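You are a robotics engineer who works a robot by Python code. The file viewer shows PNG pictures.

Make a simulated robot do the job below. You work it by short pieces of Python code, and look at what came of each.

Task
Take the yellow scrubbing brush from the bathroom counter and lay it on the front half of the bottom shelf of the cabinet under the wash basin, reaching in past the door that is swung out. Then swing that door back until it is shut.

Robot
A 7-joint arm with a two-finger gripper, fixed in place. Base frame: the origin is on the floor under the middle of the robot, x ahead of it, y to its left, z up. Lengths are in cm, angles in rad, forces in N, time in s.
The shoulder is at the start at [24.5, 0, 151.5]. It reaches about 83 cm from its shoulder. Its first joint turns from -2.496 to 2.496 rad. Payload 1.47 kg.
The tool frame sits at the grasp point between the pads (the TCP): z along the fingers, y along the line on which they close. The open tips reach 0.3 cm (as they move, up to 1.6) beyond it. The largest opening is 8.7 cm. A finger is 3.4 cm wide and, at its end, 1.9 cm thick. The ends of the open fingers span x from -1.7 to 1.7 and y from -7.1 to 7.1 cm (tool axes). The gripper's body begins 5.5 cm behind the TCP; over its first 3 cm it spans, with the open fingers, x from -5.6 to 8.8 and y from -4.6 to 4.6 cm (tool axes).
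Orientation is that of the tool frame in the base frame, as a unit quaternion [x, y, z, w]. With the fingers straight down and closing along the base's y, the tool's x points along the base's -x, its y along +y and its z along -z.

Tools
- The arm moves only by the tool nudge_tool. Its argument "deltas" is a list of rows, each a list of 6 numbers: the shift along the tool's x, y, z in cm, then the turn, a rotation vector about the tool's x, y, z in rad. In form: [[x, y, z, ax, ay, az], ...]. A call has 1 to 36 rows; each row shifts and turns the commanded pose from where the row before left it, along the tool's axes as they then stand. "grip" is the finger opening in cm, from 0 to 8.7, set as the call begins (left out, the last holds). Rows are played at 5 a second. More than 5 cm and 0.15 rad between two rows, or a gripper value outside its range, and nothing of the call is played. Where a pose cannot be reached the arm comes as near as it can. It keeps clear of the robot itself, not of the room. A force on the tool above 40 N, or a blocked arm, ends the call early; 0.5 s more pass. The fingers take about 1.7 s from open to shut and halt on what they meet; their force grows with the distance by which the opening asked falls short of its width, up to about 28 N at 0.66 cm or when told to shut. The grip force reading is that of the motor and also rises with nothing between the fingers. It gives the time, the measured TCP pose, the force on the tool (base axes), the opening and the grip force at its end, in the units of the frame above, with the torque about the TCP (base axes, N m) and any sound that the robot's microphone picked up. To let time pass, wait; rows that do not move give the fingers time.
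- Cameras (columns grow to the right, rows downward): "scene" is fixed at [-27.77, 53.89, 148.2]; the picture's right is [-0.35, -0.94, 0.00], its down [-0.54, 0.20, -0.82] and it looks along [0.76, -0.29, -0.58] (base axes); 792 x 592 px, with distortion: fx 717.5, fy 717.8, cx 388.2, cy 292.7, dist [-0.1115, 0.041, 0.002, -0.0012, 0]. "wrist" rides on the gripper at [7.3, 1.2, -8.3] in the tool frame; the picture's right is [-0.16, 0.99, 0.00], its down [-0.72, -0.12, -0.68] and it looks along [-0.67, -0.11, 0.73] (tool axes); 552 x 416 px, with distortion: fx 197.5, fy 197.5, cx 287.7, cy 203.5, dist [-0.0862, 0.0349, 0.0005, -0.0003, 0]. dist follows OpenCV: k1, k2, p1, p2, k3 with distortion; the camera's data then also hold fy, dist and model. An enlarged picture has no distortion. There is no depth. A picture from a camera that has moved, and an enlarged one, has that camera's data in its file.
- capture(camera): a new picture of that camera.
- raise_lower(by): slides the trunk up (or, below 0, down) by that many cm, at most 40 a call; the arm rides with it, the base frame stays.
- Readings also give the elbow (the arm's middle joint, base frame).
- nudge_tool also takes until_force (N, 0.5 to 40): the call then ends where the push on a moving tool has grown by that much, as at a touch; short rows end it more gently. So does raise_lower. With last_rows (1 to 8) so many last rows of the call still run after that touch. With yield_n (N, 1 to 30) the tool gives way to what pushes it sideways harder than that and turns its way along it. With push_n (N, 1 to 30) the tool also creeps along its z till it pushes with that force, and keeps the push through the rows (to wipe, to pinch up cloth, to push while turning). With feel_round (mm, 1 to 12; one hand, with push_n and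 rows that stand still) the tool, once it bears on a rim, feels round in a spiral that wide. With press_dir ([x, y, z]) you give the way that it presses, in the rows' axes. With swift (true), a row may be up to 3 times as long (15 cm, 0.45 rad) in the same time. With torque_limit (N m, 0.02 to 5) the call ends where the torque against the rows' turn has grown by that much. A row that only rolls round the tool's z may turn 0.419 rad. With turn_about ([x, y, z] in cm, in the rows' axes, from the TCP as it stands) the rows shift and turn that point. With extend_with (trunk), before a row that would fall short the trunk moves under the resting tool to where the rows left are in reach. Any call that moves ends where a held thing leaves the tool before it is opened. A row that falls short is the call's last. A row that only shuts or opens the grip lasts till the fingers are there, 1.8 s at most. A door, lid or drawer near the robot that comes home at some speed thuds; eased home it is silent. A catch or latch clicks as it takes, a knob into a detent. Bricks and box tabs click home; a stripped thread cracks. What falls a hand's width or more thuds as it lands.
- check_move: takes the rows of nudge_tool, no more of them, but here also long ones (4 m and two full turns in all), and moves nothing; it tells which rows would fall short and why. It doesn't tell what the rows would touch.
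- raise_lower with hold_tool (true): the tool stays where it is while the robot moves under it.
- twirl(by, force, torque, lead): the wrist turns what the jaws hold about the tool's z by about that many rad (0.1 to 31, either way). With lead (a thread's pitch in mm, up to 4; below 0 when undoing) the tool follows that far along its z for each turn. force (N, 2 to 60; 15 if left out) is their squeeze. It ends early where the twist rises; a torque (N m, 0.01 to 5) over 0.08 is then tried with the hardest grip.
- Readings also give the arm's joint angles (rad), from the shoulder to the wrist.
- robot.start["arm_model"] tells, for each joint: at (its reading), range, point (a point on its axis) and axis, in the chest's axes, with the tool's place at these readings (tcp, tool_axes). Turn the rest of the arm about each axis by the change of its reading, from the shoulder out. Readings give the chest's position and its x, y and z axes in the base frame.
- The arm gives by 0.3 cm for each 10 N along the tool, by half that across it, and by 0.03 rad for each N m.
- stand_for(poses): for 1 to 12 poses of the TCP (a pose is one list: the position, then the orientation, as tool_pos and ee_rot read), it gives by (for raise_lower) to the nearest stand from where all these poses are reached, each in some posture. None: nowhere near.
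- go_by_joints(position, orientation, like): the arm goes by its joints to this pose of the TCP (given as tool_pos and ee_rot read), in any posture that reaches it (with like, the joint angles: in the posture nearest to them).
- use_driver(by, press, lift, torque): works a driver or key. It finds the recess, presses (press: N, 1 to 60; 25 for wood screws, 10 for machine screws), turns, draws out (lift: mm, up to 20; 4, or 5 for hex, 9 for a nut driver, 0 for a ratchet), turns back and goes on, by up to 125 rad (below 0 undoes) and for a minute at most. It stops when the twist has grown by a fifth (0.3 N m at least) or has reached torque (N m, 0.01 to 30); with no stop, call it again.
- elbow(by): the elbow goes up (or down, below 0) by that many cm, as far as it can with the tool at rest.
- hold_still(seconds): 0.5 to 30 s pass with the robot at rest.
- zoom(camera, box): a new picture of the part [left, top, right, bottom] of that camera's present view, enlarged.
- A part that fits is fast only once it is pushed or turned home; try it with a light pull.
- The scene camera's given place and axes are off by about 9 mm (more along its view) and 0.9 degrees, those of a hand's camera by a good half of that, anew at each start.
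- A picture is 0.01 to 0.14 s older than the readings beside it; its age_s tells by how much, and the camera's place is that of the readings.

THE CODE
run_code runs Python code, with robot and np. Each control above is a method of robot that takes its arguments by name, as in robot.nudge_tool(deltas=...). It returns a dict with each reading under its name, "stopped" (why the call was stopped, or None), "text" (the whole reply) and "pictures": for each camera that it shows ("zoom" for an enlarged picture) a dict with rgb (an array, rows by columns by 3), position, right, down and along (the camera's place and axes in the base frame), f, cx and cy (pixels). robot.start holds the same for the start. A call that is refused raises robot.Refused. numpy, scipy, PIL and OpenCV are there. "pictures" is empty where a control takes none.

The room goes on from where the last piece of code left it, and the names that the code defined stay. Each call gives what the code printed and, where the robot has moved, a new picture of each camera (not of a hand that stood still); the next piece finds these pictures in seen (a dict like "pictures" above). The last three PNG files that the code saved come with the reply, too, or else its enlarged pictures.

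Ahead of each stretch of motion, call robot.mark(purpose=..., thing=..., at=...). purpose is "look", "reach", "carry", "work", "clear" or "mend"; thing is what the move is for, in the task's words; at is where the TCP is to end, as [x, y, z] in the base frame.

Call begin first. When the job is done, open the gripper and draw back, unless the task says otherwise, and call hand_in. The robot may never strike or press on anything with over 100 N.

Request:
begin()

```text
The code runs in /workdir/runs/start0.
t: 0.0
tool_pos: [49.08, 7.74, 109.62]
ee_rot: [0.0, 1.0, 0.0, 0.0]
force: [0.4, 0.2, 0.3]
wrist_torque: [-0.01, 0.01, 0.02]
opening: 8.67
grip_force: 0.1
joint angles: [-0.393, 0.131, -0.623, 0.614, -1.698, -0.686, -0.592]
elbow: [35.87, 16.52, 127.97]
trunk travel left (down, up): [-80.5, 43.5]
chest position: [0.09, 0.01, 142.95]
chest axes: [[1.0, 0.0, 0.0], [0.0, 1.0, 0.0], [0.0, 0.0, 1.0]]
at 0 s; pictures: scene, wrist
```

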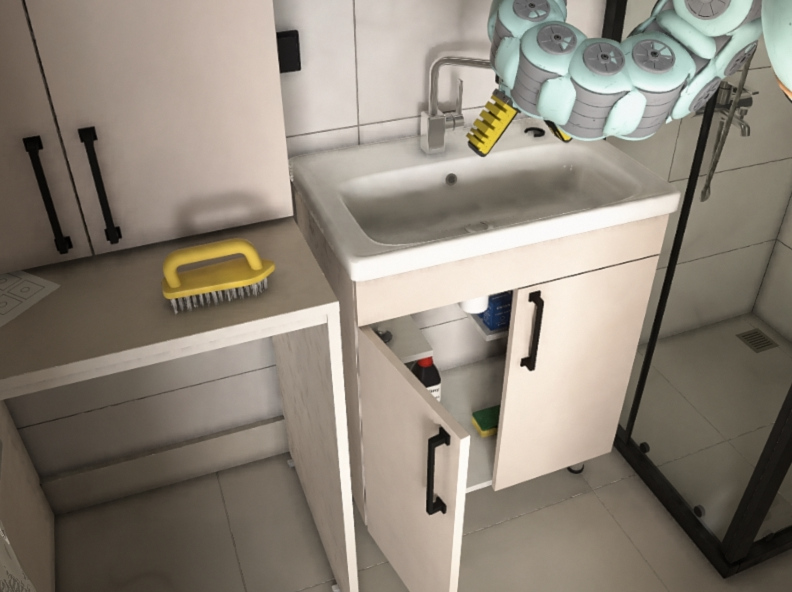

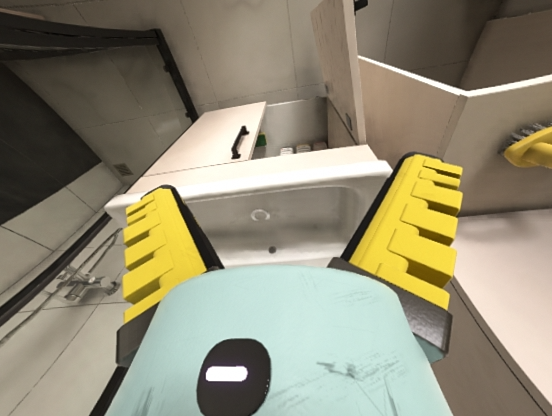

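```python
import json
from PIL import Image
s=robot.start
for k,v in s.items():
    if k not in('pictures','text'): print(k,v)
for c,p in s['pictures'].items():
    print(c,{k:v for k,v in p.items() if k!='rgb'})
z1=robot.zoom(camera='scene',box=[140,210,300,330])
z2=robot.zoom(camera='scene',box=[330,270,570,450])
z3=robot.zoom(camera='scene',box=[330,400,590,592])
print({k:v for k,v in z1['pictures']['zoom'].items() if k!='rgb'}, z1['pictures']['zoom']['rgb'].shape)
```

```text
stopped None
t 0.0
tool_pos [49.08, 7.74, 109.62]
ee_rot [0.0, 1.0, 0.0, 0.0]
force [0.4, 0.2, 0.3]
wrist_torque [-0.01, 0.01, 0.02]
opening 8.67
grip_force 0.1
joint angles [-0.393, 0.131, -0.623, 0.614, -1.698, -0.686, -0.592]
elbow [35.87, 16.52, 127.97]
trunk travel left (down, up) [-80.5, 43.5]
chest position [0.09, 0.01, 142.95]
chest axes [[1.0, 0.0, 0.0], [0.0, 1.0, 0.0], [0.0, 0.0, 1.0]]
arm_model {'at': [-0.39287, 0.13107, -0.62361, 0.61453, -1.69768, -0.68661, -0.59097], 'range': [[-2.46091, 2.46091], [-0.41888, 0.64577], [-0.62832, 0.62832], [-0.29671, 0.64577], [-2.86234, 2.86234], [-0.68068, 0.68068], [-3.00197, 3.00197]], 'point': [[24.5, 0.0, 8.5], [26.19, 0.7, -9.19], [28.16, 4.48, -17.05], [35.89, 16.76, -15.18], [39.33, 14.45, -12.97], [49.16, 7.85, -15.27], [49.16, 7.85, -21.27]], 'axis': [[0.0, 0.0, -1.0], [1.1483, -2.7715, 0.0], [-1.7065, -0.7071, -0.7667], [1.8298, -0.6183, -3.5028], [0.7329, -0.4922, 0.4697], [-1.6724, -2.4906, -0.0003], [0.0, 0.0001, -1.0]], 'slides': [False, False, False, False, False, False, False], 'tcp': [49.16, 7.85, -33.51], 'tool_axes': [[-1.0, 0.0004, 0.0], [0.0004, 1.0, 0.0001], [0.0, 0.0001, -1.0]]}
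scene {'position': array([-27.77,  53.89, 148.2 ]), 'right': array([-0.3514, -0.9362,  0.    ]), 'down': array([-0.5417,  0.2033, -0.8156]), 'along': array([ 0.7636, -0.2866, -0.5786]), 'f': 717.5, 'cx': 388.2, 'cy': 292.7, 'fy': 717.8, 'dist': array([-0.1115,  0.041 ,  0.002 , -0.0012,  0.    ]), 'model': 'radial', 'age_s': 0.079}
wrist {'position': array([ 41.89,   8.89, 117.94]), 'right': array([1.593e-01, 9.873e-01, 3.000e-04]), 'down': array([ 0.7231, -0.1168,  0.6808]), 'along': array([ 0.6721, -0.1082, -0.7325]), 'f': 197.5, 'cx': 287.7, 'cy': 203.5, 'fy': 197.5, 'dist': array([-0.0862,  0.0349,  0.0005, -0.0003,  0.    ]), 'model': 'radial', 'age_s': 0.09}
{'position': array([-27.77,  53.89, 148.2 ]), 'right': array([-0.3514, -0.9362,  0.    ]), 'down': array([-0.5417,  0.2033, -0.8156]), 'along': array([ 0.7636, -0.2866, -0.5786]), 'f': 3466.0, 'cx': 1216.9, 'cy': 406.0, 'age_s': 0.079} (588, 792, 3)
at 0 s; pictures: 002_zoom.png, 003_zoom.png, 004_zoom.png
```

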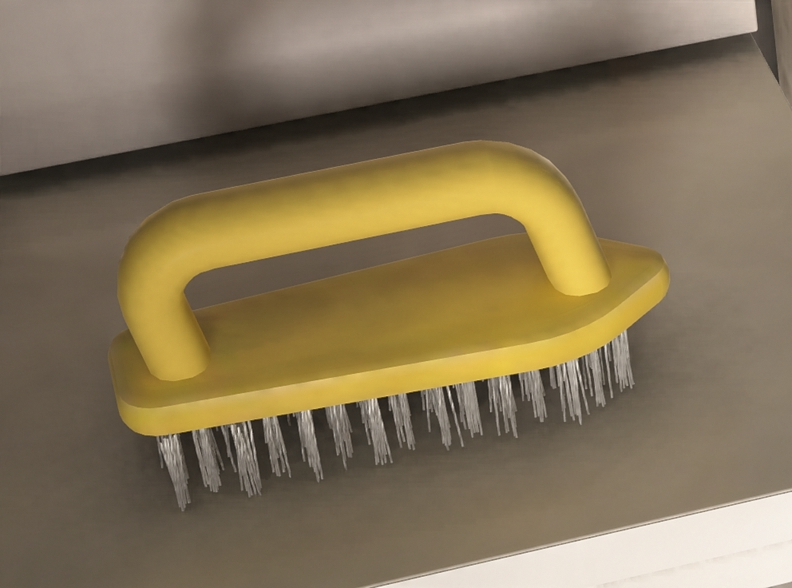

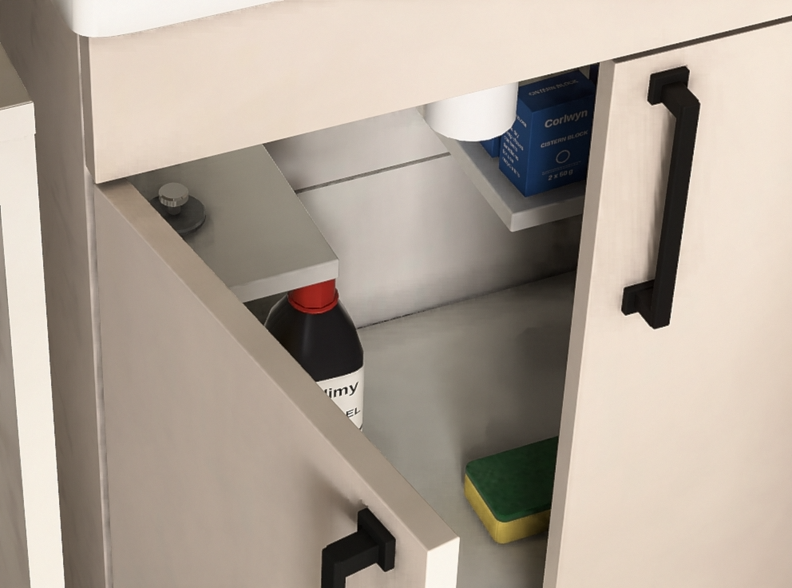

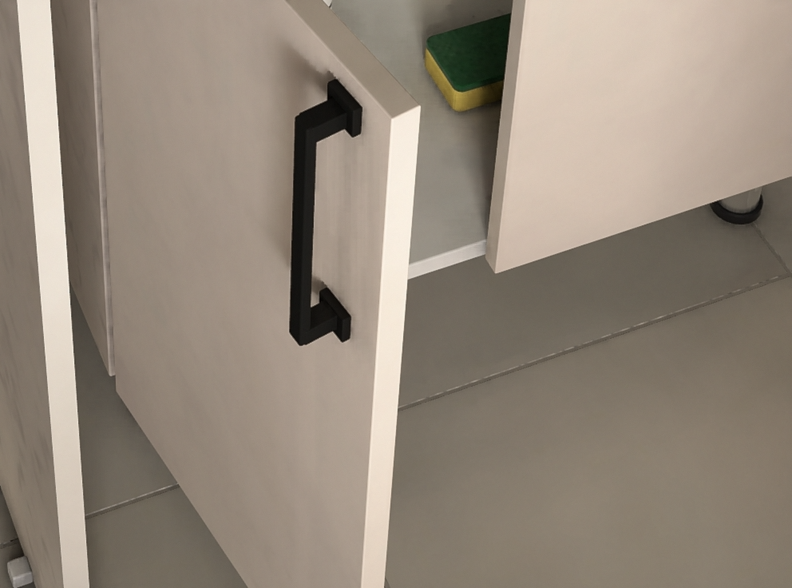

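```python
import cv2
from scipy.spatial.transform import Rotation as Rot
def ray(p,u,v):
    if 'dist' in p and p.get('dist') is not None:
        K=np.array([[p['f'],0,p['cx']],[0,p.get('fy',p['f']),p['cy']],[0,0,1.]])
        x,y=cv2.undistortPointsIter(np.array([[[u,v]]],float),K,np.array(p['dist'],float),None,None,(3,100,1e-9))[0,0]
    else:
        x,y=(u-p['cx'])/p['f'],(v-p['cy'])/p['f']
    d=np.array(p['right'])*x+np.array(p['down'])*y+np.array(p['along'])
    return np.array(p['position'],float),d/np.linalg.norm(d)
def proj(p,P):
    d=np.array(P,float)-np.array(p['position'])
    c=np.array([d@p['right'],d@p['down'],d@p['along']])
    x,y=c[0]/c[2],c[1]/c[2]
    if p.get('dist') is not None:
        k1,k2,p1,p2,k3=p['dist'];r2=x*x+y*y
        s=1+k1*r2+k2*r2*r2+k3*r2**3
        x,y=x*s+2*p1*x*y+p2*(r2+2*x*x),y*s+p1*(r2+2*y*y)+2*p2*x*y
    return np.array([p['f']*x+p['cx'],p.get('fy',p['f'])*y+p['cy']])
def tri(*rs):
    A=np.zeros((3,3));b=np.zeros(3)
    for o,d in rs:
        M=np.eye(3)-np.outer(d,d);A+=M;b+=M@o
    P=np.linalg.solve(A,b)
    return P,[float(np.linalg.norm(np.cross(P-o,d))) for o,d in rs]
def plane(r,ax,val):
    o,d=r;return o+d*(val-o[ax])/d[ax]
np.set_printoptions(precision=2,suppress=True,linewidth=160)
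S0=s['pictures']['scene'];W0=s['pictures']['wrist']
Z1,Z2,Z3=[z['pictures']['zoom'] for z in(z1,z2,z3)]
w1=robot.zoom(camera='wrist',box=[210,70,400,210])['pictures']['zoom']
w2=robot.zoom(camera='wrist',box=[420,70,552,190])['pictures']['zoom']
w3=robot.zoom(camera='wrist',box=[280,0,420,110])['pictures']['zoom']
for w in(w1,w2,w3):print(w['rgb'].shape,w['f'],w['cx'],w['cy'])
```

```text
(417, 552, 3) 547.1 224.6 393.9
(417, 552, 3) 648.9 -400.0 463.1
(417, 552, 3) 686.8 46.8 748.5
at 0 s; pictures: 005_zoom.png, 006_zoom.png, 007_zoom.png
```

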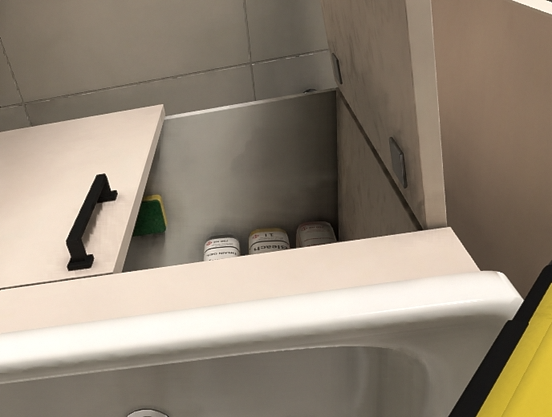

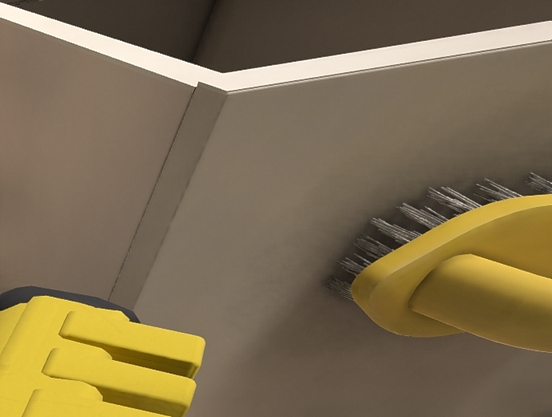

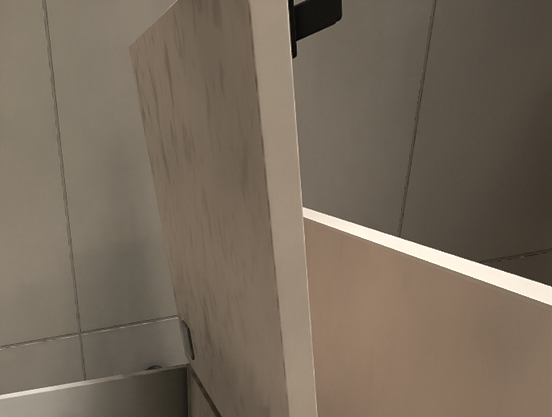

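```python
Z4=robot.zoom(camera='scene',box=[280,260,400,350])['pictures']['zoom']
for n,a,b in [('rdoor bot',(Z3,496,273),(w1,163,105)),('rdoor top',(Z2,615,62),(w1,113,274)),('apron ll',(Z2,95,182),(w1,450,227)),
 ('counter corner',(S0,338,301),(w2,199,82)),('brush tip',(Z1,665,260),(w2,360,290)),('sponge near corner top',(Z2,499,521),(w1,160,196)),
 ('handle lower',(Z2,660,327),(w1,101,175)),('handle upper',(Z2,690,104),(w1,73,238))]:
    print(n,*tri(ray(*a),ray(*b)))
```

```text
rdoor bot [67.39 -7.5  12.37] [1.4123216983672626, 1.4123216983672748]
rdoor top [66.85 -6.82 71.26] [0.8411926372523305, 0.8411926372523411]
apron ll [66.58 24.72 71.77] [0.7691967772076924, 0.7691967772076923]
counter corner [52.13 31.63 88.25] [0.1286435295813225, 0.12864352958129815]
brush tip [60.18 38.86 92.  ] [0.5488571839068666, 0.548857183906875]
sponge near corner top [ 80.91 -10.56  18.6 ] [1.1706307560682316, 1.1706307560682345]
handle lower [ 64.18 -10.65  51.84] [0.9755072961690026, 0.9755072961689929]
handle upper [ 63.47 -10.01  69.62] [0.8347581980342922, 0.8347581980342885]
at 0 s; pictures: 008_zoom.png
```

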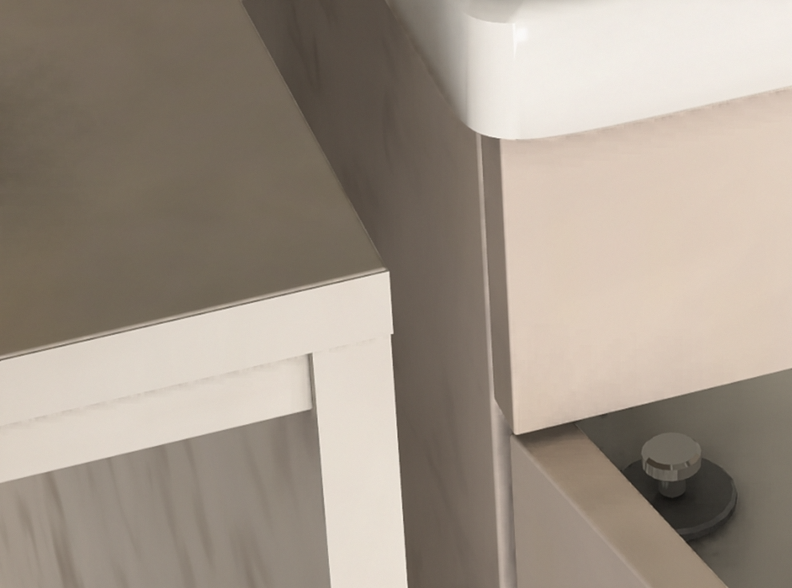

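```python
print('door top free outer',plane(ray(Z2,428,550),2,71.5),'inner',plane(ray(Z2,459,537),2,71.5))
print('door top hinge outer',plane(ray(Z2,97,184),2,71.5),'inner',plane(ray(Z2,128,179),2,71.5))
print('rdoor top left',plane(ray(Z2,615,62),2,71.5),'top right',plane(ray(S0,659,256),2,71.5))
print('counter corner',plane(ray(Z4,388,270),2,88.3),'front edge',plane(ray(S0,0,381),2,88.3),'back',plane(ray(S0,296,222),2,88.3))
for u,v in [(183,510),(318,480),(448,448),(578,424),(630,390)]: print('bristle',plane(ray(Z1,u,v),2,88.3))
for u,v in [(135,407),(565,337),(665,260),(520,234),(112,345)]: print('top of base',plane(ray(Z1,u,v),2,92))
print('upper cabinet bottom',[plane(ray(S0,u,v),2,90) for u,v in [(292,215),(92,255),(0,272)]])
print('shelf front', [plane(ray(Z3,u,v),0,69) for u,v in [(410,265),(486,239),(410,278)]])
print('shelf front w', [plane(ray(w1,u,v),0,69) for u,v in [(165,119),(335,90)]])
print('shelf back', [plane(ray(Z2,u,v),2,14.5) for u,v in [(358,329),(575,268)]])
print('sponge', [plane(ray(Z2,u,v),2,14.5) for u,v in [(501,544),(466,490)]])
print('bottles', [plane(ray(w1,u,v),2,14.5) for u,v in [(222,236),(268,228),(315,222),(162,196),(167,228)]])
print('basin', [plane(ray(S0,u,v),0,65.5) for u,v in [(356,262),(357,281),(680,192)]])
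print('upper shelf',[[plane(ray(Z2,u,v),0,x) for u,v in [(338,261),(512,212)]] for x in (70,72,75)])
```

```text
door top free outer [35.63 18.96 71.5 ] inner [35.85 17.33 71.5 ]
door top hinge outer [65.72 24.3  71.5 ] inner [65.55 22.6  71.5 ]
rdoor top left [66.03 -7.28 71.5 ] top right [ 66.25 -40.11  71.5 ]
counter corner [51.77 31.55 88.3 ] front edge [50.56 76.83 88.3 ] back [75.97 31.51 88.3 ]
bristle [56.87 53.77 88.3 ]
bristle [56.97 49.92 88.3 ]
bristle [57.22 46.11 88.3 ]
bristle [57.08 42.28 88.3 ]
bristle [58.26 40.45 88.3 ]
top of base [57.   54.44 92.  ]
top of base [56.22 42.44 92.  ]
top of base [59.22 38.8  92.  ]
top of base [62.16 42.56 92.  ]
top of base [60.39 54.71 92.  ]
upper cabinet bottom [array([75.54, 32.18, 90.  ]), array([74.59, 64.31, 90.  ]), array([74.77, 77.93, 90.  ])]
shelf front [array([69.  , -2.18, 13.3 ]), array([69.  , -8.9 , 13.59]), array([69.  , -2.29, 11.67])]
shelf front w [array([69.  , -5.72, 17.97]), array([69.  , 22.86, 18.43])]
shelf back [array([108.06, -12.3 ,  14.5 ]), array([108.72, -33.72,  14.5 ])]
sponge [array([ 81.33, -12.56,  14.5 ]), array([ 87.49, -12.57,  14.5 ])]
bottles [array([93.4 ,  0.07, 14.5 ]), array([93.17,  9.5 , 14.5 ]), array([93.4 , 18.91, 14.5 ]), array([ 83.35, -10.02,  14.5 ]), array([ 89.93, -10.58,  14.5 ])]
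basin [array([65.5 , 24.46, 85.01]), array([65.5 , 24.38, 81.27]), array([ 65.5 , -40.71,  86.32])]
upper shelf [[array([70.  ,  7.83, 57.93]), array([70.  , -3.85, 58.42])], [array([72.  ,  6.89, 56.08]), array([72.  , -5.03, 56.59])], [array([75.  ,  5.48, 53.31]), array([75.  , -6.8 , 53.83])]]
at 0 s; pictures: none, as the robot has not moved
```

```python
from scipy.optimize import least_squares
am=s['arm_model'];LIM=np.array(am['range']);q0=np.array(am['at'])
def rv(a,t): return Rot.from_rotvec(np.array(a,float)*t).as_matrix()
def fk(q,cz=142.95,sg=(1,1,1,1,1)):
    # frame: z along the chain
    R=np.array([[-1,0,0],[0,1,0],[0,0,-1.]]);p=np.array([24.5,0,cz+8.5]);pts=[p.copy()]
    def adv(d):
        nonlocal p
        p=p+R[:,2]*d;pts.append(p.copy())
    R=R@rv([0,0,1],q[0]);adv(8.5)
    for i in range(3): R=R@rv([0,-1,0],q[1]);adv(4.7)
    for i in range(2): R=R@rv([1,0,0],q[2]);adv(4.7)
    for i in range(4): R=R@rv([0,-1,0],q[3]);adv(4.7)
    R=R@rv([0,0,1],q[4]);adv(4.8)
    for i in range(3): R=R@rv([0,-1,0],q[5]);adv(4.7 if i<2 else 6.0)
    R=R@rv([0,0,1],q[6]);adv(12.24)
    return p,R,np.array(pts)
p,R,pts=fk(q0,0);print(p,R,pts,sep='\n')
def toolR(yaw,pitch,roll=0):
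    # pitch: degrees below the horizontal; camera underneath at roll 0
    return rv([0,0,1],np.radians(yaw))@rv([0,1,0],np.radians(pitch-90))@np.array([[-1,0,0],[0,1,0],[0,0,-1.]])@rv([0,0,1],np.radians(roll))
def pose(P,R): return [float(x) for x in list(P)+list(Rot.from_matrix(R).as_quat())]
for th in (45,55,65,75,90):
    print(th,robot.stand_for(poses=[pose([59,47.5,95],toolR(90,th))])['text'],'|',robot.stand_for(poses=[pose([78.5,7,21],toolR(10,th))])['text'])
print(robot.check_move(deltas=[[0,20,0,0,0,-0.8]]))
```

```text
[ 49.15   7.87 -33.53]
[[-1.  0. -0.]
 [ 0.  1. -0.]
 [ 0. -0. -1.]]
[[ 24.5    0.     8.5 ]
 [ 24.5    0.     0.  ]
 [ 25.07   0.24  -4.66]
 [ 26.19   0.7   -9.2 ]
 [ 27.86   1.39 -13.54]
 [ 28.16   4.49 -17.06]
 [ 26.98   8.82 -18.44]
 [ 28.33  13.32 -18.53]
 [ 31.71  16.34 -17.3 ]
 [ 35.89  16.77 -15.19]
 [ 39.34  14.46 -12.99]
 [ 42.86  12.1  -10.73]
 [ 46.68   9.53 -11.66]
 [ 49.16   7.87 -15.29]
 [ 49.16   7.87 -21.29]
 [ 49.15   7.87 -33.53]]
45 by: -30.0 | by: -80.0
55 by: -30.0 | by: -80.0
65 by: None | by: -80.0
75 by: None | by: None
90 by: None | by: None
{'stopped': None, 'text': 'would fall short: row 1 (row 1: joint 3, 6 at its end (1 is at the shoulder); short by 12.2 cm and 0.489 rad; the last pose is in reach with the trunk moved by 5.0 cm; with extend_with the robot looks for a place from which the rows are in reach)', 'would fall short': 'row 1 (row 1: joint 3, 6 at its end (1 is at the shoulder); short by 12.2 cm and 0.489 rad; the last pose is in reach with the trunk moved by 5.0 cm; with extend_with the robot looks for a place from which the rows are in reach)', 'pictures': {}}
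at 0 s; pictures: scene, wrist
```

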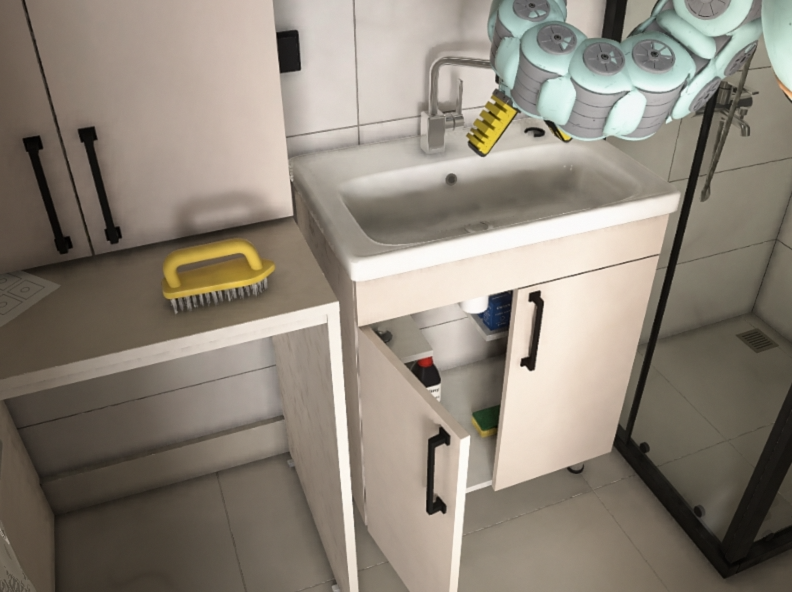

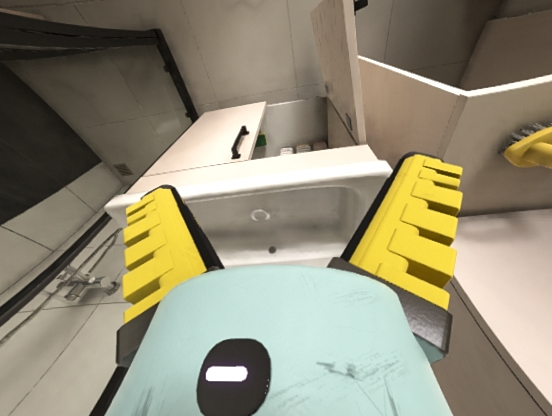

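```python
MULT=np.array([1,3,2,4,1,3,1.])
def Rx(t):c,s_=np.cos(t),np.sin(t);return np.array([[1,0,0],[0,c,-s_],[0,s_,c]])
def Ry(t):c,s_=np.cos(t),np.sin(t);return np.array([[c,0,s_],[0,1,0],[-s_,0,c]])
def Rz(t):c,s_=np.cos(t),np.sin(t);return np.array([[c,-s_,0],[s_,c,0],[0,0,1]])
def fk(q,cz=142.95,jac=False):
    R=np.array([[-1,0,0],[0,1,0],[0,0,-1.]]);p=np.array([24.5,0,cz+8.5]);pts=[p];ax=[]
    seq=[(0,2,1,[8.5]),(1,1,-1,[4.7]*3),(2,0,1,[4.7]*2),(3,1,-1,[4.7]*4),(4,2,1,[4.8]),(5,1,-1,[4.7,4.7,6]),(6,2,1,[12.24])]
    for j,a,sg,ds in seq:
        M=(Rx,Ry,Rz)[a](sg*q[j])
        for d in ds:
            ax.append((j,p,sg*R[:,a]));R=R@M;p=p+R[:,2]*d;pts.append(p)
    if not jac: return p,R,np.array(pts)
    J=np.zeros((6,7))
    A=np.array([a for _,_,a in ax]);O=np.array([o for _,o,_ in ax]);C=np.cross(A,p-O)
    for i,(j,_,_) in enumerate(ax): J[:3,j]+=C[i];J[3:,j]+=A[i]
    return p,R,np.array(pts),J
def ik(P,R,cz,q,it=80,W=np.ones(7),marg=0.0):
    q=np.array(q,float);lo=LIM[:,0]+marg/MULT;hi=LIM[:,1]-marg/MULT
    for _ in range(it):
        p,Rc,pts,J=fk(q,cz,True)
        e=np.r_[np.array(P)-p,20*Rot.from_matrix(R@Rc.T).as_rotvec()];J[3:]*=20
        n=np.linalg.norm(e)
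        if n<0.01:break
        if n>5:e=e*5/n
        w=W.copy()
        for k in range(4):
            Jw=J*w
            dq=w*(Jw.T@np.linalg.solve(Jw@Jw.T+1.0*np.eye(6),e))
            bad=((q<=lo+1e-6)&(dq<0))|((q>=hi-1e-6)&(dq>0))
            if not bad.any():break
            w[bad]=0
        q=np.clip(q+dq,lo,hi)
    return q,n
rng=np.random.default_rng(0)
def sols(P,R,cz,n=30):
    out=[]
    for i in range(n):
        q,e=ik(P,R,cz,rng.uniform(LIM[:,0],LIM[:,1])*0.8)
        if e<0.05:out.append(q)
    return out
def margin(q): return (np.minimum(q-LIM[:,0],LIM[:,1]-q)*MULT).min()
for th in (35,45,55,65):
  for cz in (133,128,123,118,113):
    S=sols([59,47.5,95],toolR(90,th),cz,12)
    print('grasp',th,cz,len(S),max(S,key=margin) if S else None)
for th in (35,45,55,65):
  for cz in (62.5,65,68):
    S=sols([78.5,7,21],toolR(8,th),cz,12)
    print('place',th,cz,len(S),max(S,key=margin) if S else None)
```

```text
grasp 35 133 0 None
grasp 35 128 8 [-0.77  0.33  0.06  0.14  0.9  -0.35 -1.13]
grasp 35 123 7 [-0.9   0.33  0.16  0.2   0.94 -0.4  -0.96]
grasp 35 118 6 [-1.3   0.37  0.44  0.14 -1.99  0.43  2.13]
grasp 35 113 5 [-0.93  0.37  0.21  0.25  0.91 -0.49 -0.73]
grasp 45 133 0 None
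grasp 45 128 8 [-0.44  0.4  -0.19  0.07  0.49 -0.33 -0.97]
grasp 45 123 10 [-0.39  0.39 -0.24  0.14  0.37 -0.4  -0.82]
grasp 45 118 5 [-1.21  0.42  0.35  0.15  0.84 -0.47 -0.91]
grasp 45 113 7 [-1.24  0.46  0.37  0.15  0.79 -0.51 -0.86]
grasp 55 133 0 None
grasp 55 128 6 [-0.8   0.48  0.02 -0.01  0.51 -0.33 -0.99]
grasp 55 123 5 [-0.5   0.47 -0.19  0.06  0.35 -0.4  -0.76]
grasp 55 118 6 [-1.15  0.49  0.26  0.09 -2.61  0.48  2.24]
grasp 55 113 8 [-0.66  0.49 -0.07  0.14  0.39 -0.53 -0.66]
grasp 65 133 0 None
grasp 65 128 0 None
grasp 65 123 0 None
grasp 65 118 0 None
grasp 65 113 0 None
place 35 62.5 12 [-0.07  0.17 -0.03  0.27 -0.01 -0.21 -0.06]
place 35 65 10 [-0.13  0.18  0.    0.22  0.03 -0.16 -0.03]
place 35 68 8 [ 0.12  0.21 -0.13  0.13 -0.18 -0.07 -0.06]
place 45 62.5 8 [ 0.15  0.2  -0.19  0.25 -0.24 -0.28 -0.11]
place 45 65 9 [-0.05  0.21 -0.05  0.22 -0.05 -0.24 -0.04]
place 45 68 6 [-0.57  0.39  0.26 -0.13  1.96 -0.06 -1.87]
place 55 62.5 8 [ 0.03  0.25 -0.11  0.22 -0.14 -0.35 -0.04]
place 55 65 7 [ 0.48  0.31 -0.36  0.05 -0.54 -0.23  0.19]
place 55 68 7 [ 0.25  0.36 -0.22 -0.02 -0.4  -0.15  0.26]
place 65 62.5 7 [ 0.34  0.42 -0.3  -0.02 -0.28 -0.27  0.21]
place 65 65 5 [ 0.13  0.4  -0.16 -0.01 -0.17 -0.25  0.11]
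place 65 68 0 None
at 0 s; pictures: none, as the robot has not moved
```

```python
for x in (50,54):
  for rel in (-30,-35,-40,-45,-50,-55):
    P=[x,3,142.95+rel];R=toolR(5,48)
    q,e=ik(P,R,142.95,[-0.1,-0.1,0,0.4,0,-0.3,0],it=150)
    pts=fk(q)[2]
    print(x,rel,robot.stand_for(poses=[pose(P,R)])['text'],q,round(e,2),'minx',pts[:,0].min().round(1))
```

```text
50 -30 by: 30.0 [-0.73  0.02 -0.63  0.65 -1.53 -0.39 -0.25] 9.39 minx 20.2
50 -35 by: 20.0 [-0.6  -0.16 -0.63  0.65 -0.69 -0.25 -0.53] 6.35 minx 14.4
50 -40 by: 20.0 [-0.3  -0.22 -0.25  0.65 -0.29 -0.4  -0.22] 4.88 minx 12.2
50 -45 by: 10.0 [-0.16 -0.21 -0.04  0.61 -0.08 -0.35  0.02] 0.0 minx 13.0
50 -50 by: 10.0 [-0.13 -0.19 -0.03  0.53 -0.06 -0.27  0.01] 0.0 minx 13.9
50 -55 by: 0.0 [-0.1  -0.16 -0.02  0.44 -0.05 -0.18  0.01] 0.0 minx 15.6
54 -30 by: 20.0 [-0.42  0.07 -0.63  0.65 -1.32 -0.47 -0.63] 6.89 minx 24.3
54 -35 by: 10.0 [-0.12 -0.14  0.13  0.65  0.06 -0.49  0.24] 3.98 minx 17.4
54 -40 by: 10.0 [-0.13 -0.16 -0.02  0.65 -0.04 -0.46  0.  ] 0.06 minx 15.9
54 -45 by: 0.0 [-0.11 -0.16 -0.01  0.58 -0.03 -0.37  0.01] 0.0 minx 16.0
54 -50 by: 0.0 [-0.1  -0.14 -0.01  0.5  -0.03 -0.28  0.01] 0.0 minx 16.8
54 -55 by: -10.0 [-0.1  -0.11 -0.01  0.41 -0.03 -0.2   0.01] 0.0 minx 18.4
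at 0 s; pictures: scene, wrist
```

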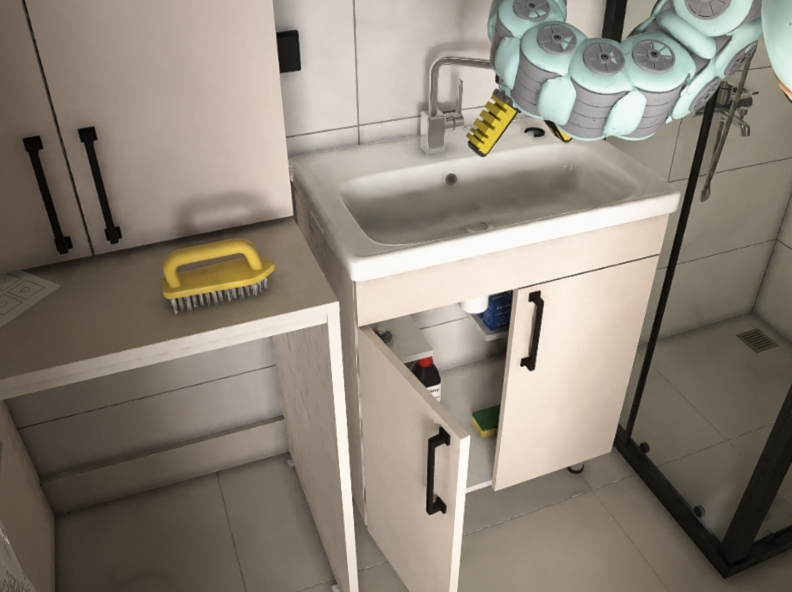

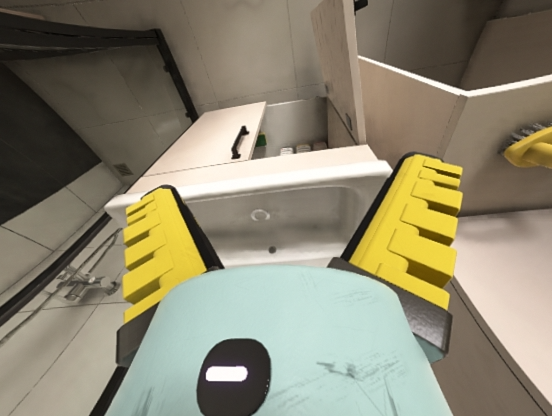

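```python
from scipy.interpolate import PchipInterpolator, CubicSpline
from scipy.spatial.transform import RotationSpline
state=dict(s)
def cur():
    return np.array(state['tool_pos'],float),Rot.from_quat(state['ee_rot']).as_matrix()
def upd(r,show=True):
    global state
    state=dict(r)
    if show: print(r['text'])
    return r
def path(wps,step=3.5,astep=0.11,start=None,ease=True):
    P0,R0=start if start is not None else cur()
    Ps=np.array([P0]+[np.array(w[0],float) for w in wps]);Rs=Rot.from_matrix([R0]+[w[1] for w in wps])
    d=[max(np.linalg.norm(Ps[i+1]-Ps[i])/step,(Rs[i].inv()*Rs[i+1]).magnitude()/astep,1e-3) for i in range(len(wps))]
    t=np.r_[0,np.cumsum(d)]
    fp=PchipInterpolator(t,Ps);fr=RotationSpline(t,Rs)
    n=int(np.ceil(t[-1]))+(1 if ease else 0)
    w=np.ones(n)
    if ease and n>2: w[0]=w[-1]=0.5
    ts=np.cumsum(w)/w.sum()*t[-1]
    return [(P0,R0)]+[(fp(x),fr(x).as_matrix()) for x in ts]
def rows(ps):
    out=[]
    for (Pa,Ra),(Pb,Rb) in zip(ps[:-1],ps[1:]):
        out.append([round(float(x),4) for x in np.r_[Ra.T@(Pb-Pa),Rot.from_matrix(Ra.T@Rb).as_rotvec()]])
    return out
def sim(ps,q,cz,W=np.ones(7),show=True):
    qs=[]
    for P,R in ps:
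        q,e=ik(P,R,cz,q,W=W);qs.append(q)
        if show: print(P,q,round(e,2))
    return qs
ps=path([([56,30,110],toolR(68,56))]);r1=rows(ps)
qs=sim(ps,q0,142.95)
ps2=path([([59,47.5,111],toolR(90,48))],start=ps[-1]);r2=rows(ps2)
qs2=sim(ps2,qs[-1],142.95)
print(robot.check_move(deltas=r1+r2)['text'])
```

```text
[ 49.08   7.74 109.62] [-0.41  0.13 -0.63  0.62 -1.72 -0.68 -0.6 ] 0.21
[ 49.37   8.67 109.64] [-0.42  0.13 -0.63  0.62 -1.69 -0.68 -0.62] 0.04
[ 49.95  10.52 109.67] [-0.46  0.13 -0.63  0.62 -1.63 -0.67 -0.65] 0.0
[ 50.52  12.38 109.7 ] [-0.49  0.13 -0.63  0.62 -1.57 -0.67 -0.69] 0.0
[ 51.1   14.23 109.73] [-0.51  0.13 -0.63  0.61 -1.5  -0.66 -0.72] 0.0
[ 51.67  16.09 109.76] [-0.52  0.12 -0.63  0.61 -1.43 -0.65 -0.76] 0.0
[ 52.25  17.94 109.79] [-0.52  0.12 -0.63  0.6  -1.35 -0.64 -0.8 ] 0.0
[ 52.83  19.8  109.83] [-0.5   0.11 -0.63  0.59 -1.26 -0.63 -0.84] 0.0
[ 53.41  21.65 109.86] [-0.48  0.11 -0.63  0.57 -1.18 -0.62 -0.88] 0.0
[ 53.98  23.51 109.89] [-0.45  0.1  -0.63  0.56 -1.09 -0.61 -0.93] 0.0
[ 54.56  25.36 109.92] [-0.4   0.1  -0.63  0.54 -1.   -0.6  -0.97] 0.0
[ 55.13  27.22 109.95] [-0.35  0.1  -0.63  0.51 -0.92 -0.59 -1.02] 0.01
[ 55.71  29.07 109.98] [-0.28  0.1  -0.63  0.48 -0.83 -0.58 -1.07] 0.0
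[ 56.  30. 110.] [-0.24  0.1  -0.63  0.47 -0.79 -0.57 -1.1 ] 0.0
[ 56.  30. 110.] [-0.24  0.1  -0.63  0.47 -0.79 -0.57 -1.1 ] 0.0
[ 56.25  31.46 110.08] [-0.2   0.1  -0.63  0.44 -0.75 -0.56 -1.07] 0.0
[ 56.75  34.38 110.25] [-0.09  0.12 -0.63  0.37 -0.67 -0.53 -1.01] 0.0
[ 57.25  37.29 110.42] [ 0.03  0.15 -0.62  0.3  -0.57 -0.5  -0.92] 0.0
[ 57.75  40.21 110.58] [ 0.14  0.22 -0.6   0.19 -0.38 -0.44 -0.79] 0.0
[ 58.25  43.12 110.75] [ 0.09  0.35 -0.53  0.08 -0.02 -0.35 -0.7 ] 0.0
[ 58.75  46.04 110.92] [-0.2   0.41 -0.35  0.06  0.28 -0.33 -0.81] 0.0
[ 59.   47.5 111. ] [-0.39  0.44 -0.24  0.03  0.45 -0.32 -0.92] 0.0
every row is in reach
at 0 s; pictures: scene, wrist
```

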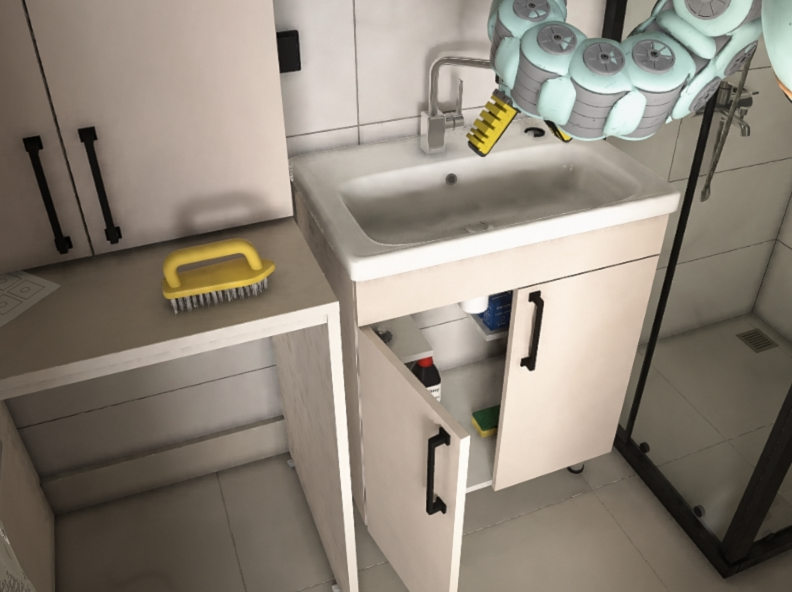

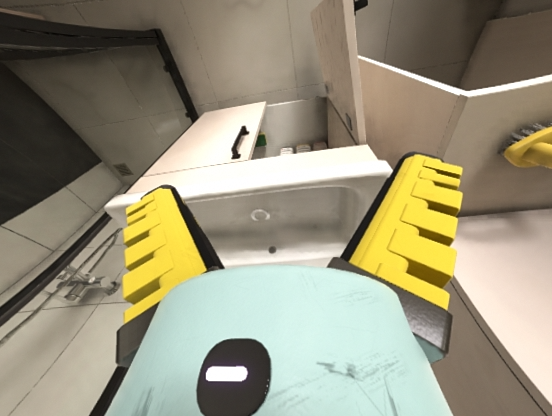

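```python
robot.mark(purpose='reach',thing='yellow scrubbing brush',at=[59,47.5,95])
r=upd(robot.nudge_tool(deltas=r1))
stA=dict(r)
```

```text
t: 3.1
tool_pos: [56.13, 30.0, 109.87]
ee_rot: [-0.534, 0.793, 0.165, 0.242]
force: [-1.0, -0.8, -0.9]
wrist_torque: [-0.01, 0.01, 0.0]
opening: 8.67
grip_force: 0.1
joint angles: [-0.326, 0.11, -0.511, 0.483, -0.597, -0.6, -1.004]
elbow: [36.29, 17.31, 122.87]
joints allow a turn about the tool's z of: [4.014, -2.793]
trunk travel left (down, up): [-80.5, 43.5]
chest position: [0.09, 0.01, 142.93]
chest axes: [[1.0, 0.0, 0.0], [0.0, 1.0, 0.0], [0.0, 0.0, 1.0]]
at 3 s; pictures: scene, wrist
```

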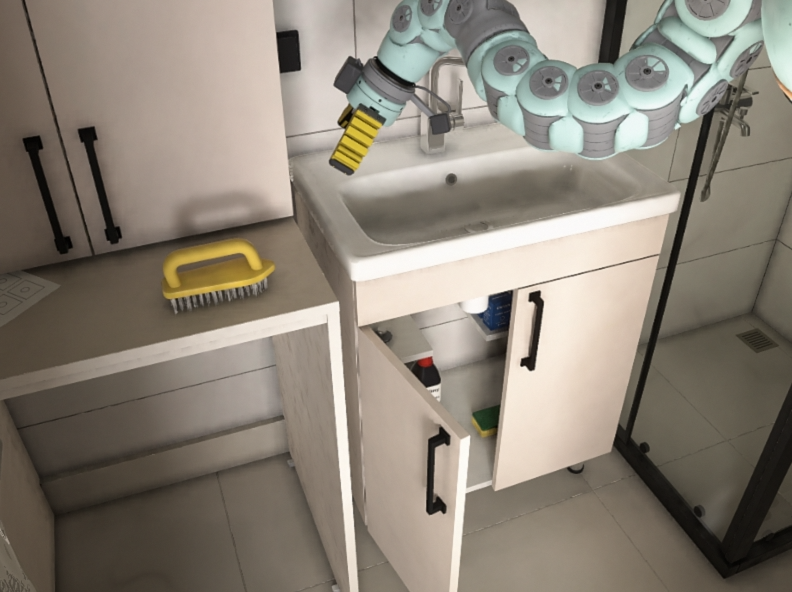

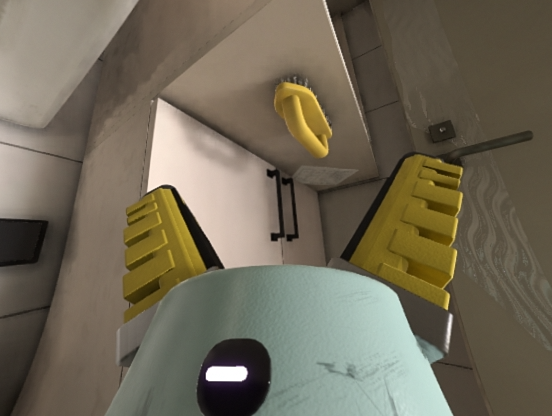

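```python
S1=seen['scene'];W1=seen['wrist']
wa=robot.zoom(camera='wrist',box=[240,66,372,166])['pictures']['zoom']
wb=robot.zoom(camera='wrist',box=[130,85,350,250])['pictures']['zoom']
Z5=robot.zoom(camera='scene',box=[0,80,310,312])['pictures']['zoom']
```

```text
at 3 s; pictures: 038_zoom.png, 039_zoom.png, 040_zoom.png
```

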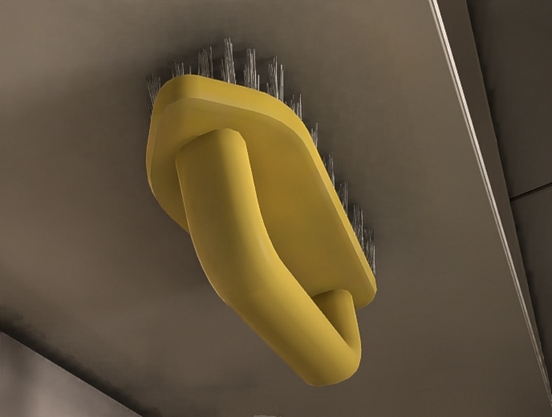

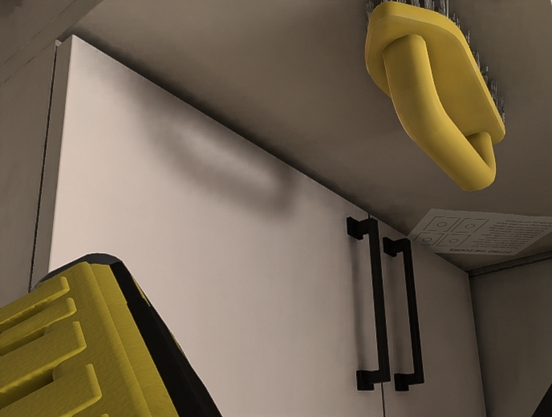

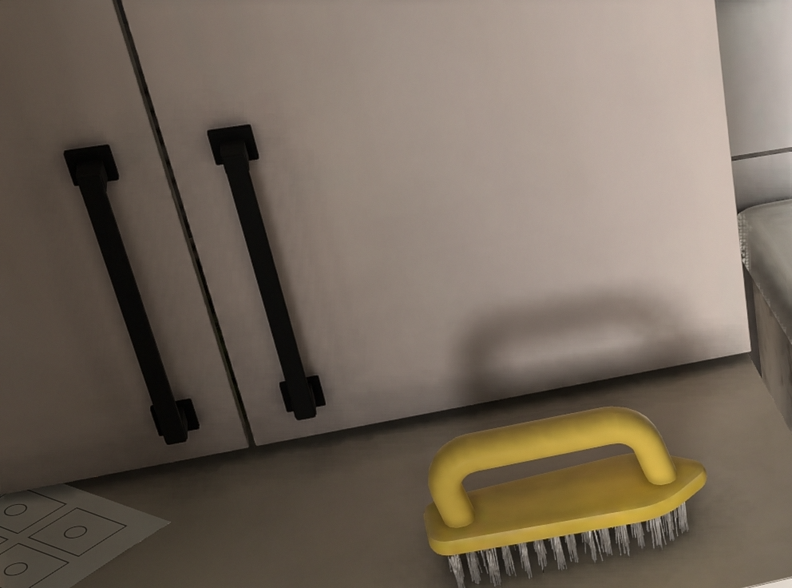

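```python
def corr(p,d):
    A=np.array([p['right'],p['down'],p['along']]).T
    q=dict(p);q['position']=np.array(p['position'])+A@d[:3]
    B=A@Rot.from_rotvec(d[3:]).as_matrix()
    q['right'],q['down'],q['along']=B.T
    return q
obs={
'rd_bl':[('s',Z3,496,273),('w',w1,163,105)],
'rd_tl':[('s',Z2,615,62),('w',w1,113,274)],
'rd_tr':[('s',S0,659,256)],
'rd_br':[('s',S0,611,452)],
'ap_ll':[('s',Z4,513,434),('w',w1,450,227)],
'ct_top':[('s',Z4,388,270),('w',w2,228,91)],
'ct_bot':[('s',Z4,394,333),('w',w2,199,82)],
'uc_r':[('s',Z5,750,351),('w',wb,73,34)],
'uc_l':[('s',Z5,256,445),('w',wb,368,213)],
'paper':[('s',Z5,171,522),('w',wb,432,208)],
'sponge':[('s',Z2,499,521),('w',w1,160,201)],
'tip':[('s',Z1,660,254),('w',w2,364,300),('w',wa,175,99)],
}
names=list(obs)
X0=[]
for n in names:
    o=obs[n]
    X0.append(tri(*[ray(p,u,v) for _,p,u,v in o])[0] if len(o)>1 else plane(ray(*o[0][1:]),0,66.5))
def res(x,show=False):
    ds,dw,yaw=x[:6],x[6:12],x[12];X=dict(zip(names,x[13:].reshape(-1,3)))
    r=list(ds[:3]/0.7)+list(ds[3:]/0.011)+list(dw[:3]/0.4)+list(dw[3:]/0.007)
    for n in names:
        for c,p,u,v in obs[n]:
            e=(proj(corr(p,ds if c=='s' else dw),X[n])-[u,v])/p['f']/(0.001 if c=='s' else 0.003)
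            r+=list(e)
            if show:print(n,c,e,X[n])
    Y={n:Rz(-yaw)@X[n] for n in names}
    def eq(a,b,axs,sg=0.1): r.extend((Y[a][i]-Y[b][i])/sg for i in axs)
    eq('rd_bl','rd_tl',[0,1]);eq('rd_br','rd_tr',[0,1]);eq('rd_tl','rd_tr',[0,2]);eq('rd_bl','rd_br',[0,2]);eq('rd_tl','ap_ll',[0,2],0.3)
    eq('ct_top','ct_bot',[0,1]);eq('uc_r','uc_l',[0,2]);eq('paper','ct_top',[2])
    return np.array(r)
sol=least_squares(res,np.r_[np.zeros(13),np.ravel(X0)],loss='soft_l1')
res(sol.x,True);DS,DW=sol.x[:6],sol.x[6:12]
print(DS[:3],np.degrees(DS[3:]),DW[:3],np.degrees(DW[3:]),np.degrees(sol.x[12]))
cs=lambda p:corr(p,DS);cw=lambda p:corr(p,DW)
def pl(p,a,b):
    o,d1=ray(p,*a);_,d2=ray(p,*b);n=np.cross(d1,d2);n/=np.linalg.norm(n);return n,n@o
for f,g in((cs,cw),(lambda p:p,lambda p:p)):
    n1,c1=pl(f(Z1),(230,226),(460,181));n2,c2=pl(g(wa),(257,285),(322,358))
    for y in(43,47.5,52):
        print('handle axis',np.linalg.solve([n1,n2,[0,1,0]],[c1,c2,y]))
    print('post near',tri(ray(f(Z1),582,277),ray(g(wa),211,150),ray(g(w2),440,285)),'post far',tri(ray(f(Z1),178,362),ray(g(wa),331,301)))
```

```text
rd_bl s [ 0.04 -0.26] [67.14 -6.71 12.61]
rd_bl w [ 0.19 -0.55] [67.14 -6.71 12.61]
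rd_tl s [-0.12  0.18] [67.13 -6.71 70.75]
rd_tl w [-0.21  0.01] [67.13 -6.71 70.75]
rd_tr s [-0.22 -0.41] [ 66.89 -39.32  70.73]
rd_br s [0.21 0.18] [ 66.9  -39.31  12.62]
ap_ll s [0.24 0.53] [67.32 25.01 70.85]
ap_ll w [0.21 0.62] [67.32 25.01 70.85]
ct_top s [0.09 0.26] [52.45 32.23 88.32]
ct_top w [-0.06  0.17] [52.45 32.23 88.32]
ct_bot s [-0.2  -0.09] [52.46 32.22 86.64]
ct_bot w [-0.04 -0.18] [52.46 32.22 86.64]
uc_r s [-0.2   0.33] [78.02 32.29 89.12]
uc_r w [-0.11 -0.09] [78.02 32.29 89.12]
uc_l s [ 0.01 -0.4 ] [78.25 64.84 89.09]
uc_l w [0.22 0.01] [78.25 64.84 89.09]
paper s [-0.05 -0.43] [72.25 70.16 88.3 ]
paper w [ 0.31 -0.26] [72.25 70.16 88.3 ]
sponge s [-0.04 -0.01] [ 82.36 -10.63  16.76]
sponge w [-0.06 -0.02] [ 82.36 -10.63  16.76]
tip s [0.21 0.1 ] [61.06 39.36 91.7 ]
tip w [-0.07 -0.38] [61.06 39.36 91.7 ]
tip w [-0.17  0.39] [61.06 39.36 91.7 ]
[-0.19 -0.05  0.12] [ 0.07 -0.38  0.78] [-0.49 -0.01  0.28] [ 0.49 -0.02 -0.16] -0.4108555613411724
handle axis [61.2  43.   95.49]
handle axis [61.21 47.5  95.5 ]
handle axis [61.22 52.   95.51]
post near (array([60.86, 41.9 , 91.77]), [0.14891223529253464, 0.2165202571509427, 0.18613017781968855]) post far (array([60.84, 53.75, 91.71]), [0.10796858375265463, 0.10796858375262389])
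handle axis [61.3  43.   94.73]
handle axis [61.41 47.5  94.62]
handle axis [61.52 52.   94.5 ]
post near (array([60.2 , 41.54, 92.32]), [0.8839412845730926, 0.28806958342461264, 0.60347969704321]) post far (array([59.94, 53.25, 92.01]), [0.6445984647011539, 0.6445984647011211])
at 3 s; pictures: none, as the robot has not moved
```

```python
TH=46
qn=np.array(state['joint angles'])
ps2=path([([61,47.3,112.4],toolR(90,TH))],step=3.0);r2=rows(ps2)
qs2=sim(ps2,qn,142.95)
print(robot.check_move(deltas=r2)['text'])
dz=17
ps3=path([([60.3,45,99.5+dz],toolR(90,TH)),([57,30,100+dz],toolR(78,TH)),([55,18,96+dz],toolR(58,TH)),([53.5,11,86+dz],toolR(35,TH)),([54,4,78+dz],toolR(8,TH))],start=ps2[-1]);r3=rows(ps3)
qs3=sim(ps3,qs2[-1],142.95)
print(len(r2),len(r3),robot.check_move(deltas=(r2+r3)[:36])['text'])
```

```text
[ 56.13  30.   109.87] [-0.33  0.11 -0.51  0.49 -0.6  -0.6  -1.01] 0.0
[ 56.48  31.24 110.05] [-0.29  0.12 -0.52  0.46 -0.58 -0.59 -1.  ] 0.0
[ 57.17  33.71 110.41] [-0.2   0.14 -0.54  0.41 -0.53 -0.57 -0.97] 0.0
[ 57.87  36.18 110.77] [-0.1   0.16 -0.55  0.35 -0.45 -0.54 -0.92] 0.01
[ 58.56  38.65 111.14] [ 0.    0.2  -0.55  0.27 -0.35 -0.49 -0.85] 0.0
[ 59.26  41.12 111.5 ] [ 0.08  0.28 -0.53  0.17 -0.16 -0.42 -0.76] 0.0
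[ 59.96  43.59 111.86] [ 0.    0.39 -0.46  0.07  0.16 -0.34 -0.76] 0.0
[ 60.65  46.06 112.22] [-0.28  0.43 -0.28  0.05  0.43 -0.33 -0.9 ] 0.0
[ 61.   47.3 112.4] [-0.49  0.46 -0.14  0.02  0.59 -0.32 -1.04] 0.01
every row is in reach
[ 61.   47.3 112.4] [-0.49  0.46 -0.14  0.02  0.59 -0.32 -1.04] 0.01
[ 60.77  46.61 114.3 ] [-0.3   0.45 -0.27  0.04  0.48 -0.34 -0.93] 0.0
[ 60.25  44.81 116.52] [-0.05  0.44 -0.42  0.07  0.34 -0.37 -0.82] 0.0
[ 59.58  42.17 116.73] [ 0.2   0.4  -0.56  0.09  0.17 -0.39 -0.78] 0.0
[ 58.82  38.84 116.87] [ 0.18  0.24 -0.63  0.24 -0.25 -0.52 -0.92] 0.0
[ 58.03  35.18 116.96] [ 0.    0.17 -0.63  0.38 -0.44 -0.6  -1.09] 0.01
[ 57.3   31.56 117.  ] [-0.14  0.15 -0.63  0.47 -0.57 -0.65 -1.21] 0.0
[ 56.68  28.24 116.88] [-0.25  0.14 -0.62  0.54 -0.67 -0.68 -1.3 ] 0.0
[ 56.12  24.82 116.13] [-0.35  0.12 -0.63  0.6  -0.78 -0.68 -1.39] 0.38
[ 55.6   21.51 114.88] [-0.38  0.1  -0.63  0.65 -0.82 -0.68 -1.45] 0.41
[ 55.12  18.65 113.4 ] [-0.29  0.08 -0.63  0.65 -0.79 -0.68 -1.46] 1.56
[ 54.64  16.39 111.55] [-0.24  0.04 -0.63  0.65 -0.71 -0.65 -1.44] 2.36
[ 54.11  14.49 108.79] [-0.02 -0.03  0.47  0.65  1.09 -0.42  0.05] 0.33
[ 53.69  12.76 105.75] [-0.03 -0.08  0.5   0.64  0.94 -0.38  0.15] 0.0
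[ 53.5   11.09 103.12] [-0.09 -0.11  0.49  0.62  0.77 -0.34  0.23] 0.0
[ 53.5    9.41 101.02] [-0.15 -0.14  0.45  0.6   0.6  -0.33  0.31] 0.01
[53.54  7.78 99.06] [-0.21 -0.15  0.39  0.58  0.42 -0.32  0.37] 0.0
[53.65  6.22 97.28] [-0.27 -0.16  0.31  0.56  0.26 -0.31  0.42] 0.0
[53.85  4.72 95.7 ] [-0.3  -0.16  0.24  0.54  0.1  -0.3   0.46] 0.0
[54.  4. 95.] [-0.31 -0.16  0.2   0.53  0.03 -0.3   0.48] 0.0
8 19 would fall short: row 19, 20 (row 19: joint 3, 4 at its end (1 is at the shoulder); short by 0.8 cm and 0.035 rad; another posture of the arm reaches the last pose; with extend_with the robot looks for a place from which the rows are in reach)
at 3 s; pictures: scene, wrist
```

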